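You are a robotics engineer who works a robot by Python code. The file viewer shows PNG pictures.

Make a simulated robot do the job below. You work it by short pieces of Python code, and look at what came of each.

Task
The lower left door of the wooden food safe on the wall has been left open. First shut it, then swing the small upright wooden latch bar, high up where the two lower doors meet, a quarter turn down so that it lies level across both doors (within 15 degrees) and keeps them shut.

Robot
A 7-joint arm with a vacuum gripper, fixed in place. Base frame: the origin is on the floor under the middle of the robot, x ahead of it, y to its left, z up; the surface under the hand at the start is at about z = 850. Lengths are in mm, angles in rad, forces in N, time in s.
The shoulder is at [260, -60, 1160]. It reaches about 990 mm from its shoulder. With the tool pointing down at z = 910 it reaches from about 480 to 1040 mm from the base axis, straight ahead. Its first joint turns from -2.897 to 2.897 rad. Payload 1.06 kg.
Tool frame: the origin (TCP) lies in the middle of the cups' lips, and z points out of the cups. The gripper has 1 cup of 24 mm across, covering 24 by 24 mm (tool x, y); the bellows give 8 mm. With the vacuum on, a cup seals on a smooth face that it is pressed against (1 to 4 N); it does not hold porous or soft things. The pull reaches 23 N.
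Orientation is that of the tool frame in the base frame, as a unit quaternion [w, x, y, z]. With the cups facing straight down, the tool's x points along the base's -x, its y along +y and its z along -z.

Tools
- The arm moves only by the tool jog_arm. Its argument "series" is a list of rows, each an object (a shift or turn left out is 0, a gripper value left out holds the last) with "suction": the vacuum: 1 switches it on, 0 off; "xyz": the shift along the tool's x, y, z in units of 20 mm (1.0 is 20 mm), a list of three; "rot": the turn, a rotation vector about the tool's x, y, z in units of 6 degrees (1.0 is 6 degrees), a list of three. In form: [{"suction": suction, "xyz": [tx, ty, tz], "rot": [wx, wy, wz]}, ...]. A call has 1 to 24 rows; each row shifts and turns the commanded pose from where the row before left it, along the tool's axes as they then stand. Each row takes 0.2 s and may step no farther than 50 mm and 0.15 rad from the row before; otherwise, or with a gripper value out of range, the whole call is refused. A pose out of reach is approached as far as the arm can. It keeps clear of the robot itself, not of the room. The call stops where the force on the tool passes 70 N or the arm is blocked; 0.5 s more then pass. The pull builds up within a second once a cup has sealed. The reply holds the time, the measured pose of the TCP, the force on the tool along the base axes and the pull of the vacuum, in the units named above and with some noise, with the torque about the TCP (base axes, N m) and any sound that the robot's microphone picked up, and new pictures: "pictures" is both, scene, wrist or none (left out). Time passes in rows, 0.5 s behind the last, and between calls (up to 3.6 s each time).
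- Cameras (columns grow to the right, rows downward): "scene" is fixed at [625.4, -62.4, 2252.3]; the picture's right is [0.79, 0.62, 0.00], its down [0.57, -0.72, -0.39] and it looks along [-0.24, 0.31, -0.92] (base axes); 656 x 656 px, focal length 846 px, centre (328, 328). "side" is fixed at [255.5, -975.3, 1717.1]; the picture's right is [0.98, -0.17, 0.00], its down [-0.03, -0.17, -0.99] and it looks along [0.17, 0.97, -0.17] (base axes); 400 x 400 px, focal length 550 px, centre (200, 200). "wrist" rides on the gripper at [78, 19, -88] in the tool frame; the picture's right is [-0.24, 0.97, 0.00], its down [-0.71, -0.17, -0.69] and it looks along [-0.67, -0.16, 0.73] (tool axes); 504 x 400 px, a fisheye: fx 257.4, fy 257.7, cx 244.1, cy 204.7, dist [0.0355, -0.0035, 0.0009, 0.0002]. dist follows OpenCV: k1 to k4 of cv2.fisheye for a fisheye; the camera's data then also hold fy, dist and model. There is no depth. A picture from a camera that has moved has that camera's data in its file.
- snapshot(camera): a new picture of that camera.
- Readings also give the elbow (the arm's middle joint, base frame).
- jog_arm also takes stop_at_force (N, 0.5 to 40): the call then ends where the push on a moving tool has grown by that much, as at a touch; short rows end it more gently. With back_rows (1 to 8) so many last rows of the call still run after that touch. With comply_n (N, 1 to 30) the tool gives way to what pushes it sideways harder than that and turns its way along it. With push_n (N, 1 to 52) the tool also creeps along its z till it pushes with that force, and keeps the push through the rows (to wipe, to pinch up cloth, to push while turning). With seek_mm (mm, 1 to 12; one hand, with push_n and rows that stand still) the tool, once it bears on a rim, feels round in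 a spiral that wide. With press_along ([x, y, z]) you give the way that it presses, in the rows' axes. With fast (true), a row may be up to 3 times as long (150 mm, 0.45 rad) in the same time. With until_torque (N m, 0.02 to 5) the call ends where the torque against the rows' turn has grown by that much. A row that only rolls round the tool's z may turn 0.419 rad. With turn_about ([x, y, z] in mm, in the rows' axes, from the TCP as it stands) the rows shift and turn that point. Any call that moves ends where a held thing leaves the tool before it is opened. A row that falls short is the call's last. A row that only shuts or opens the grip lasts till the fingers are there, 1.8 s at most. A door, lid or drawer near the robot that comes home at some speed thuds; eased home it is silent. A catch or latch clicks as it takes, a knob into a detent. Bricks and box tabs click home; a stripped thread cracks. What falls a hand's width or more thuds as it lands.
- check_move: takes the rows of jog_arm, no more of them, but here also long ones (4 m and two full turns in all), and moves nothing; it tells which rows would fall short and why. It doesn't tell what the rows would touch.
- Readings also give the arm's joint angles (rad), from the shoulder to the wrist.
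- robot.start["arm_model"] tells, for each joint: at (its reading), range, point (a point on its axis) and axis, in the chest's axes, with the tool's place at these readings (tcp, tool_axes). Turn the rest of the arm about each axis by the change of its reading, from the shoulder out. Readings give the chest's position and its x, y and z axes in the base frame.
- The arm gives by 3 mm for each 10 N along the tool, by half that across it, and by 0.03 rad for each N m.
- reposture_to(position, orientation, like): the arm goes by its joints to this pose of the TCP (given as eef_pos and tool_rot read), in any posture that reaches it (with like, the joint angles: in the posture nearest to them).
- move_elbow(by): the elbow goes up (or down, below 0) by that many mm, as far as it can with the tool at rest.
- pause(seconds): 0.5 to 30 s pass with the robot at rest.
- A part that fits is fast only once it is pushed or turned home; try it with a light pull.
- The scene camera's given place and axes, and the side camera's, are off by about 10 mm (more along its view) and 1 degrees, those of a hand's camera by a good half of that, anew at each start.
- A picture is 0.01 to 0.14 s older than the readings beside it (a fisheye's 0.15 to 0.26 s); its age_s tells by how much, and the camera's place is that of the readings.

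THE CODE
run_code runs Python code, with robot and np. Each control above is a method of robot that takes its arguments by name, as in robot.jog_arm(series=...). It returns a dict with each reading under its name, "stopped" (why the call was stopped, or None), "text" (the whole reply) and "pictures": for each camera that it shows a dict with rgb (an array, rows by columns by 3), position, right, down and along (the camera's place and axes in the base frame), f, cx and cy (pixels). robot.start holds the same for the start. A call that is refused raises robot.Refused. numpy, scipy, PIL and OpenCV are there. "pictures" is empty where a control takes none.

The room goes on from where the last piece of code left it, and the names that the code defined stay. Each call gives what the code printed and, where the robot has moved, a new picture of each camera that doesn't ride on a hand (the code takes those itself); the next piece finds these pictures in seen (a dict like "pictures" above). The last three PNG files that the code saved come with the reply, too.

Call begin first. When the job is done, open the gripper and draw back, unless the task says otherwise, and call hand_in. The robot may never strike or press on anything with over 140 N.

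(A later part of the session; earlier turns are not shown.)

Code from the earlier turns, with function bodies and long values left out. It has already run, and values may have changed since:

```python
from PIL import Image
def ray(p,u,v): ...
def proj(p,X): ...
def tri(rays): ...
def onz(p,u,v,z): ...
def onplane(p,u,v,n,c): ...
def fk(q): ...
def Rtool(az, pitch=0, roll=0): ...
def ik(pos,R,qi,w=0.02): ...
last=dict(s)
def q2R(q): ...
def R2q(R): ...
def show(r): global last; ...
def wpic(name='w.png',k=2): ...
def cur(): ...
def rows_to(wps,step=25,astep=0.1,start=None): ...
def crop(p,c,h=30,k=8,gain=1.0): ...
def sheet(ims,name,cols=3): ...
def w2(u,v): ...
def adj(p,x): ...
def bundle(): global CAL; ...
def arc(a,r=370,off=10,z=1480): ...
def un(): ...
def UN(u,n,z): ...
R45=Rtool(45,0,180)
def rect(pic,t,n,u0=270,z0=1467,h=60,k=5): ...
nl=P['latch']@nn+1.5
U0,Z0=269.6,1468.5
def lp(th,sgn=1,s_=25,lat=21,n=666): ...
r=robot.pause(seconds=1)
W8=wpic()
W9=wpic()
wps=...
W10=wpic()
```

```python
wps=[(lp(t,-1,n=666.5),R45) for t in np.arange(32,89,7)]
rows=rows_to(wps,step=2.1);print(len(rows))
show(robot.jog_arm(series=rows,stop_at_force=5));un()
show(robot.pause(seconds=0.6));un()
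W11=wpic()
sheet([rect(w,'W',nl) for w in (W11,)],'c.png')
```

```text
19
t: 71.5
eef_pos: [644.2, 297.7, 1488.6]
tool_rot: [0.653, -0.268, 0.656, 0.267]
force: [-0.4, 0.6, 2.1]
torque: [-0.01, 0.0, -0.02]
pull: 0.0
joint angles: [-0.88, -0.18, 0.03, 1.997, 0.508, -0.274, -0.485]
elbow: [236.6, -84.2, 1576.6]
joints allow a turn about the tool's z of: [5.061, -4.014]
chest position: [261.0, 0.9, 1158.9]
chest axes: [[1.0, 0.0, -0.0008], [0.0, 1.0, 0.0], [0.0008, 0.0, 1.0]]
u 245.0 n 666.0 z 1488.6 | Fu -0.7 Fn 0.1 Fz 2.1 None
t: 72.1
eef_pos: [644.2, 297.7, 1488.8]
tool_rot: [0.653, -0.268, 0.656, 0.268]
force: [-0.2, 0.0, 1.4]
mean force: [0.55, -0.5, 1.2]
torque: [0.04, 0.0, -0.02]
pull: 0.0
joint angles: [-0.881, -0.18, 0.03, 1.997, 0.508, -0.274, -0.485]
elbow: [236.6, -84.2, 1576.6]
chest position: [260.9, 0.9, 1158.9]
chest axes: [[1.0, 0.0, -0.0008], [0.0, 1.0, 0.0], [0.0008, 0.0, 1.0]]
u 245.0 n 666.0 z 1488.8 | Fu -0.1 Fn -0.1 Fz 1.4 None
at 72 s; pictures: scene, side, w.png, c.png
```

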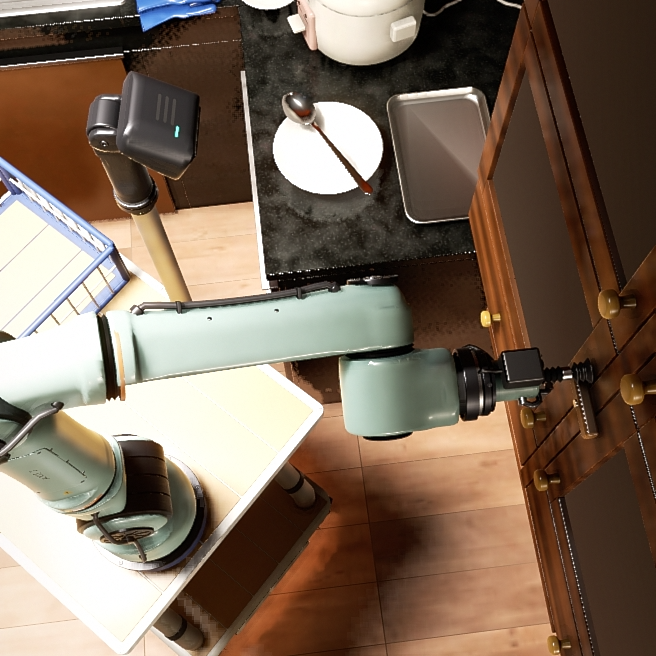

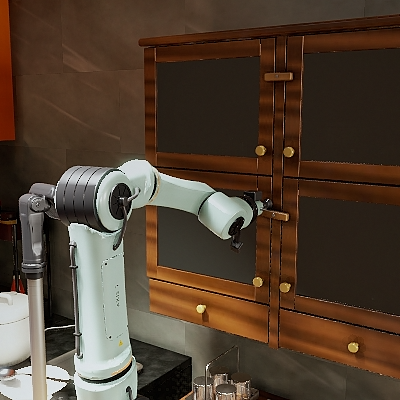

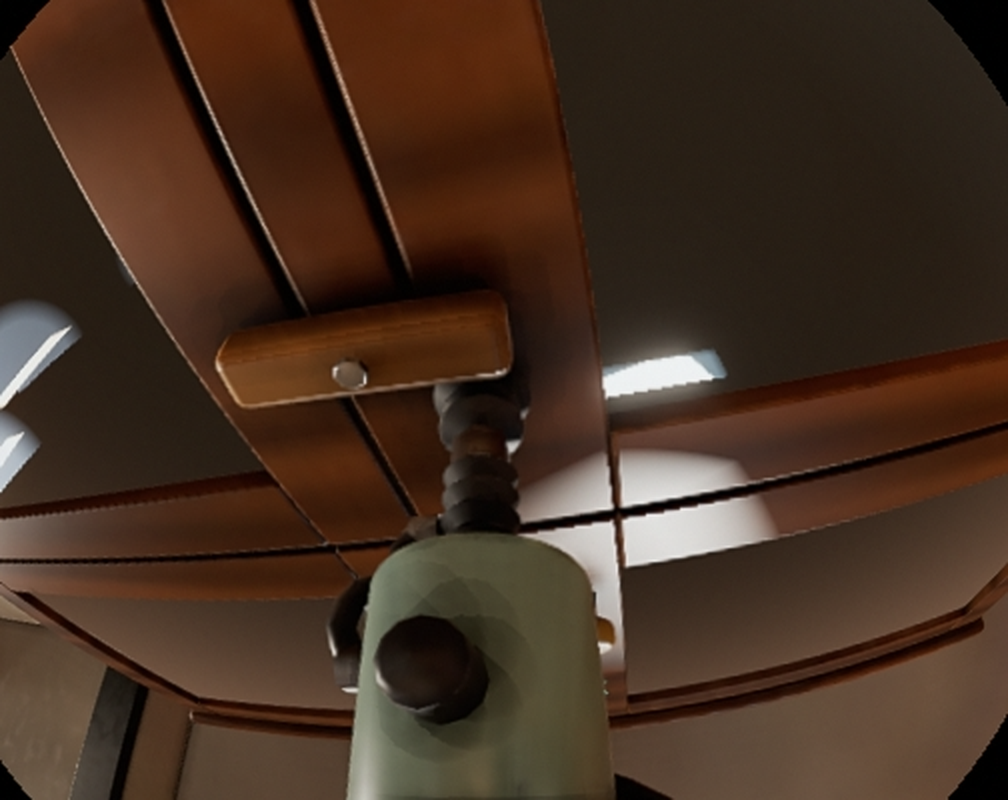

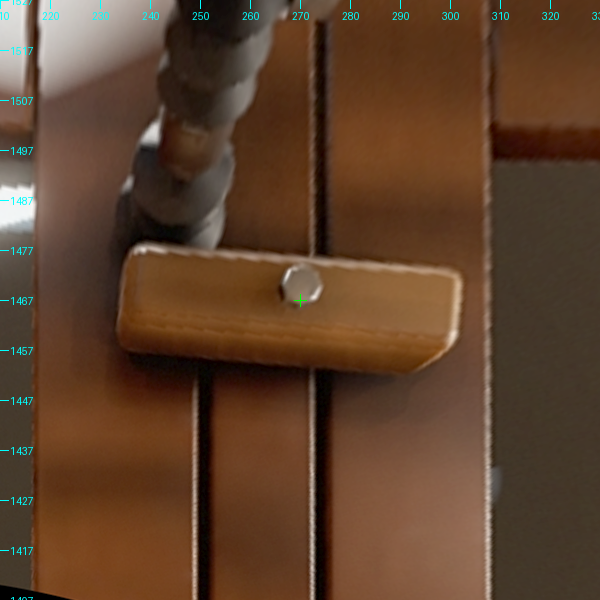

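```python
show(robot.jog_arm(series=[{'xyz':[0.025,0,0]}]*4,stop_at_force=3));un()
show(robot.jog_arm(series=[{'xyz':[-0.15,0,0]}]*3+[{'xyz':[0,0,-0.3]}]*6));un()
show(robot.jog_arm(series=rows_to([(UN(285,600,1505),R45)],step=10)));un()
show(robot.pause(seconds=2))
W12=wpic()
sheet([rect(W12,'W',nl),rect(W12,'W',671,h=150,k=2)],'c.png')
```

```text
t: 73.1
eef_pos: [644.9, 296.7, 1487.2]
tool_rot: [0.653, -0.268, 0.656, 0.268]
force: [-0.1, -0.2, 1.6]
torque: [0.03, 0.02, 0.02]
pull: 0.1
joint angles: [-0.885, -0.182, 0.026, 2.004, 0.501, -0.279, -0.48]
elbow: [239.3, -84.9, 1573.9]
joints allow a turn about the tool's z of: [5.061, -4.014]
chest position: [260.9, 0.9, 1158.9]
chest axes: [[1.0, 0.0, -0.0008], [0.0, 1.0, 0.0], [0.0008, 0.0, 1.0]]
u 246.2 n 665.8 z 1487.2 | Fu 0.1 Fn -0.2 Fz 1.6 None
t: 75.4
eef_pos: [618.4, 272.8, 1498.0]
tool_rot: [0.652, -0.268, 0.657, 0.267]
force: [-0.4, -0.3, 0.4]
torque: [0.01, 0.01, -0.04]
pull: 0.1
joint angles: [-0.822, -0.274, 0.08, 2.044, 0.576, -0.229, -0.539]
elbow: [207.0, -112.9, 1567.6]
joints allow a turn about the tool's z of: [5.061, -4.189]
chest position: [260.9, 0.9, 1158.9]
chest axes: [[1.0, 0.0, -0.0008], [0.0, 1.0, 0.0], [0.0008, 0.0, 1.0]]
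u 244.4 n 630.2 z 1498.0 | Fu -0.1 Fn -0.5 Fz 0.4 None
t: 77.0
eef_pos: [627.1, 221.6, 1504.6]
tool_rot: [0.654, -0.27, 0.653, 0.272]
force: [-0.3, -0.3, 1.0]
torque: [0.0, 0.02, -0.05]
pull: 0.0
joint angles: [-0.997, -0.361, -0.141, 2.112, 0.389, -0.204, -0.433]
elbow: [204.1, -154.9, 1560.0]
joints allow a turn about the tool's z of: [5.236, -4.189]
chest position: [260.9, 0.7, 1158.9]
chest axes: [[1.0, 0.0, -0.0008], [0.0, 1.0, 0.0002], [0.0008, -0.0002, 1.0]]
u 286.7 n 600.1 z 1504.6 | Fu 0.0 Fn -0.4 Fz 1.0 None
t: 79.0
eef_pos: [627.0, 221.8, 1504.5]
tool_rot: [0.654, -0.27, 0.653, 0.271]
force: [-0.4, 0.7, -0.3]
mean force: [0.04, 0.02, 0.12]
torque: [0.02, 0.0, 0.05]
pull: 0.1
joint angles: [-0.995, -0.361, -0.14, 2.112, 0.391, -0.204, -0.433]
elbow: [205.7, -155.4, 1559.0]
chest position: [260.9, 0.7, 1158.9]
chest axes: [[1.0, 0.0, -0.0008], [0.0, 1.0, 0.0002], [0.0008, -0.0002, 1.0]]
at 79 s; pictures: scene, side, w.png, c.png
```

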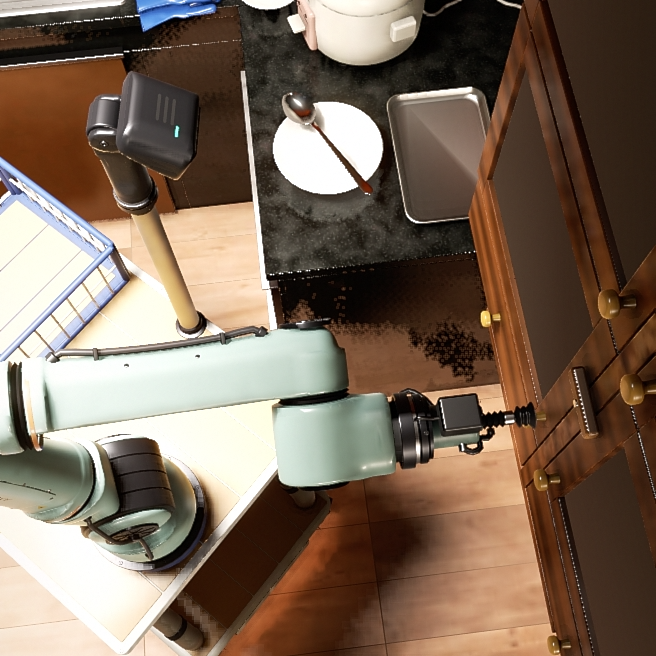

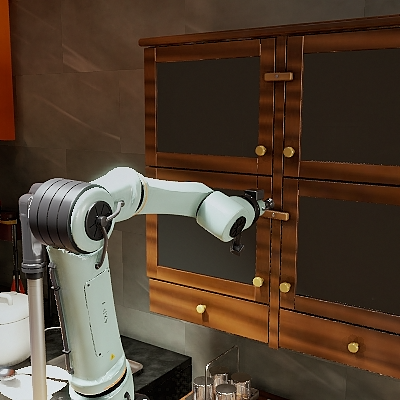

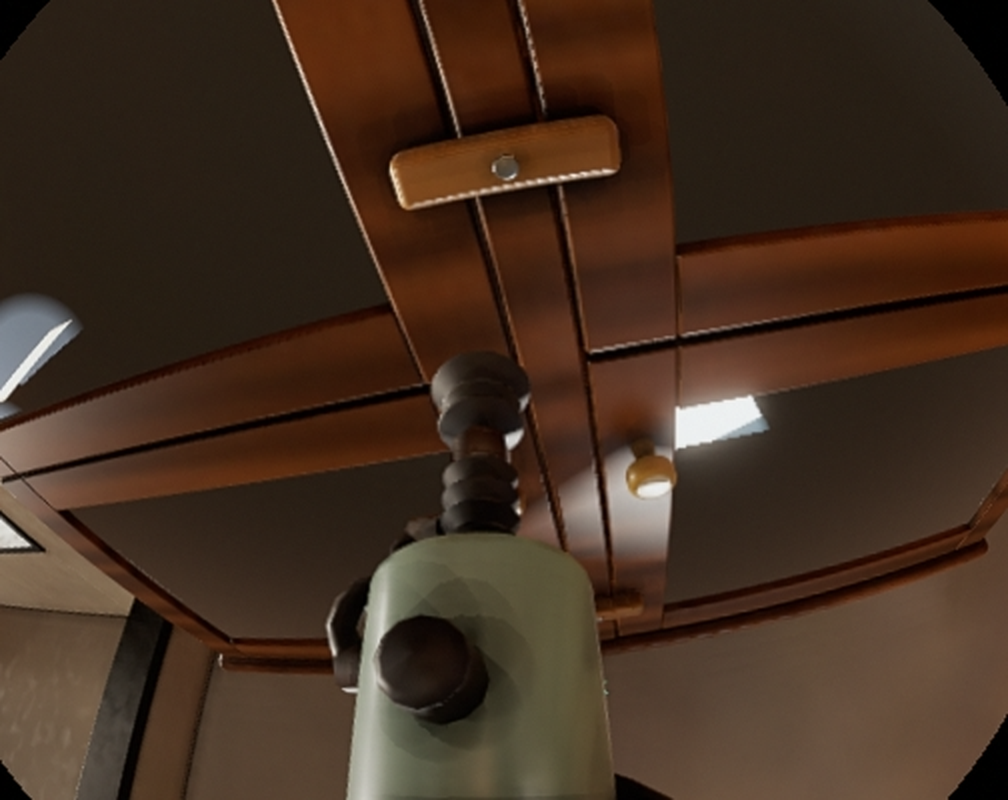

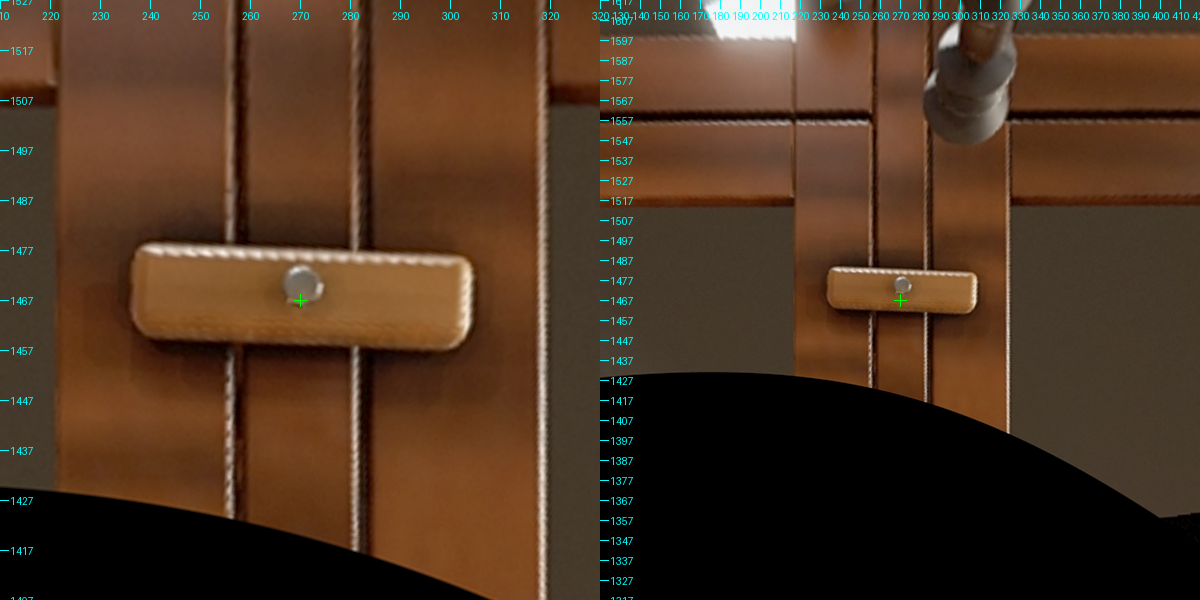

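```python
rows=rows_to([((560,90,1490),Rtool(40,25,180)),((600,-60,1440),Rtool(15,60,180))],step=18,astep=0.07)
print(len(rows),robot.check_move(series=rows)['text'])
rows[0]['suction']=0
show(robot.jog_arm(series=rows));un()
show(robot.pause(seconds=3))
d=robot.snapshot(camera='side')['pictures']['side']
Image.fromarray(d['rgb']).resize((1000,1000),Image.LANCZOS).save('side.png')
```

```text
20 every row is in reach
t: 83.4
eef_pos: [600.2, -63.1, 1439.4]
tool_rot: [0.257, -0.128, 0.957, 0.035]
force: [0.4, -0.6, 0.3]
torque: [-0.01, 0.0, 0.03]
pull: 0.1
joint angles: [-0.166, -0.41, 0.0, 1.922, 0.058, 1.105, -0.113]
elbow: [133.7, -83.0, 1556.9]
joints allow a turn about the tool's z of: [4.189, -4.014]
chest position: [260.9, 0.6, 1158.9]
chest axes: [[1.0, 0.0, -0.0008], [0.0, 1.0, 0.0002], [0.0008, -0.0002, 1.0]]
u 469.0 n 379.8 z 1439.4 | Fu 0.7 Fn -0.1 Fz 0.3 None
t: 86.4
eef_pos: [600.2, -63.3, 1439.0]
tool_rot: [0.258, -0.129, 0.957, 0.036]
force: [0.3, 0.1, -0.5]
mean force: [0.0, 0.04, 0.07]
torque: [-0.04, 0.0, 0.03]
pull: 0.0
joint angles: [-0.166, -0.41, 0.0, 1.923, 0.058, 1.103, -0.113]
elbow: [133.7, -83.0, 1556.9]
chest position: [260.9, 0.6, 1158.9]
chest axes: [[1.0, 0.0, -0.0008], [0.0, 1.0, 0.0002], [0.0008, -0.0002, 1.0]]
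at 86 s; pictures: scene, side, side.png
```

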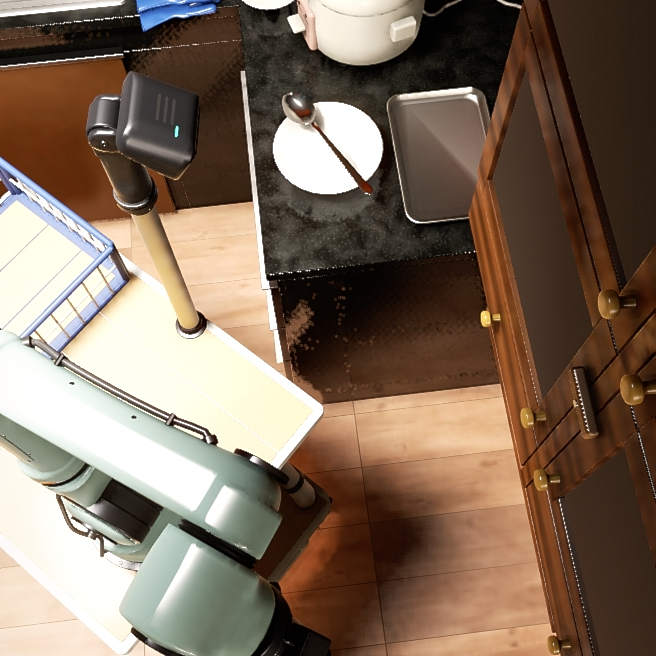

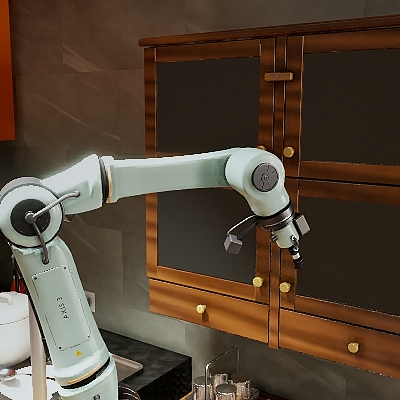

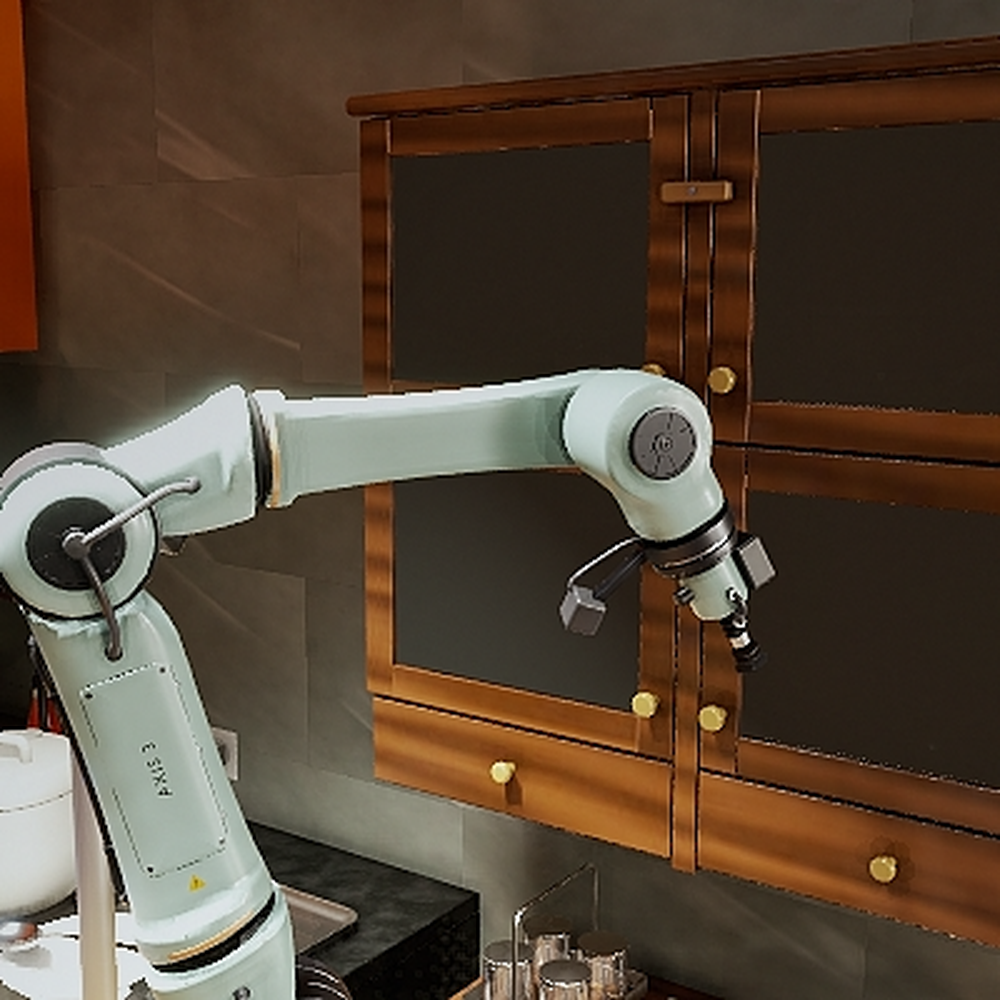

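Request:
hand_in()

```text
Handed in.
```

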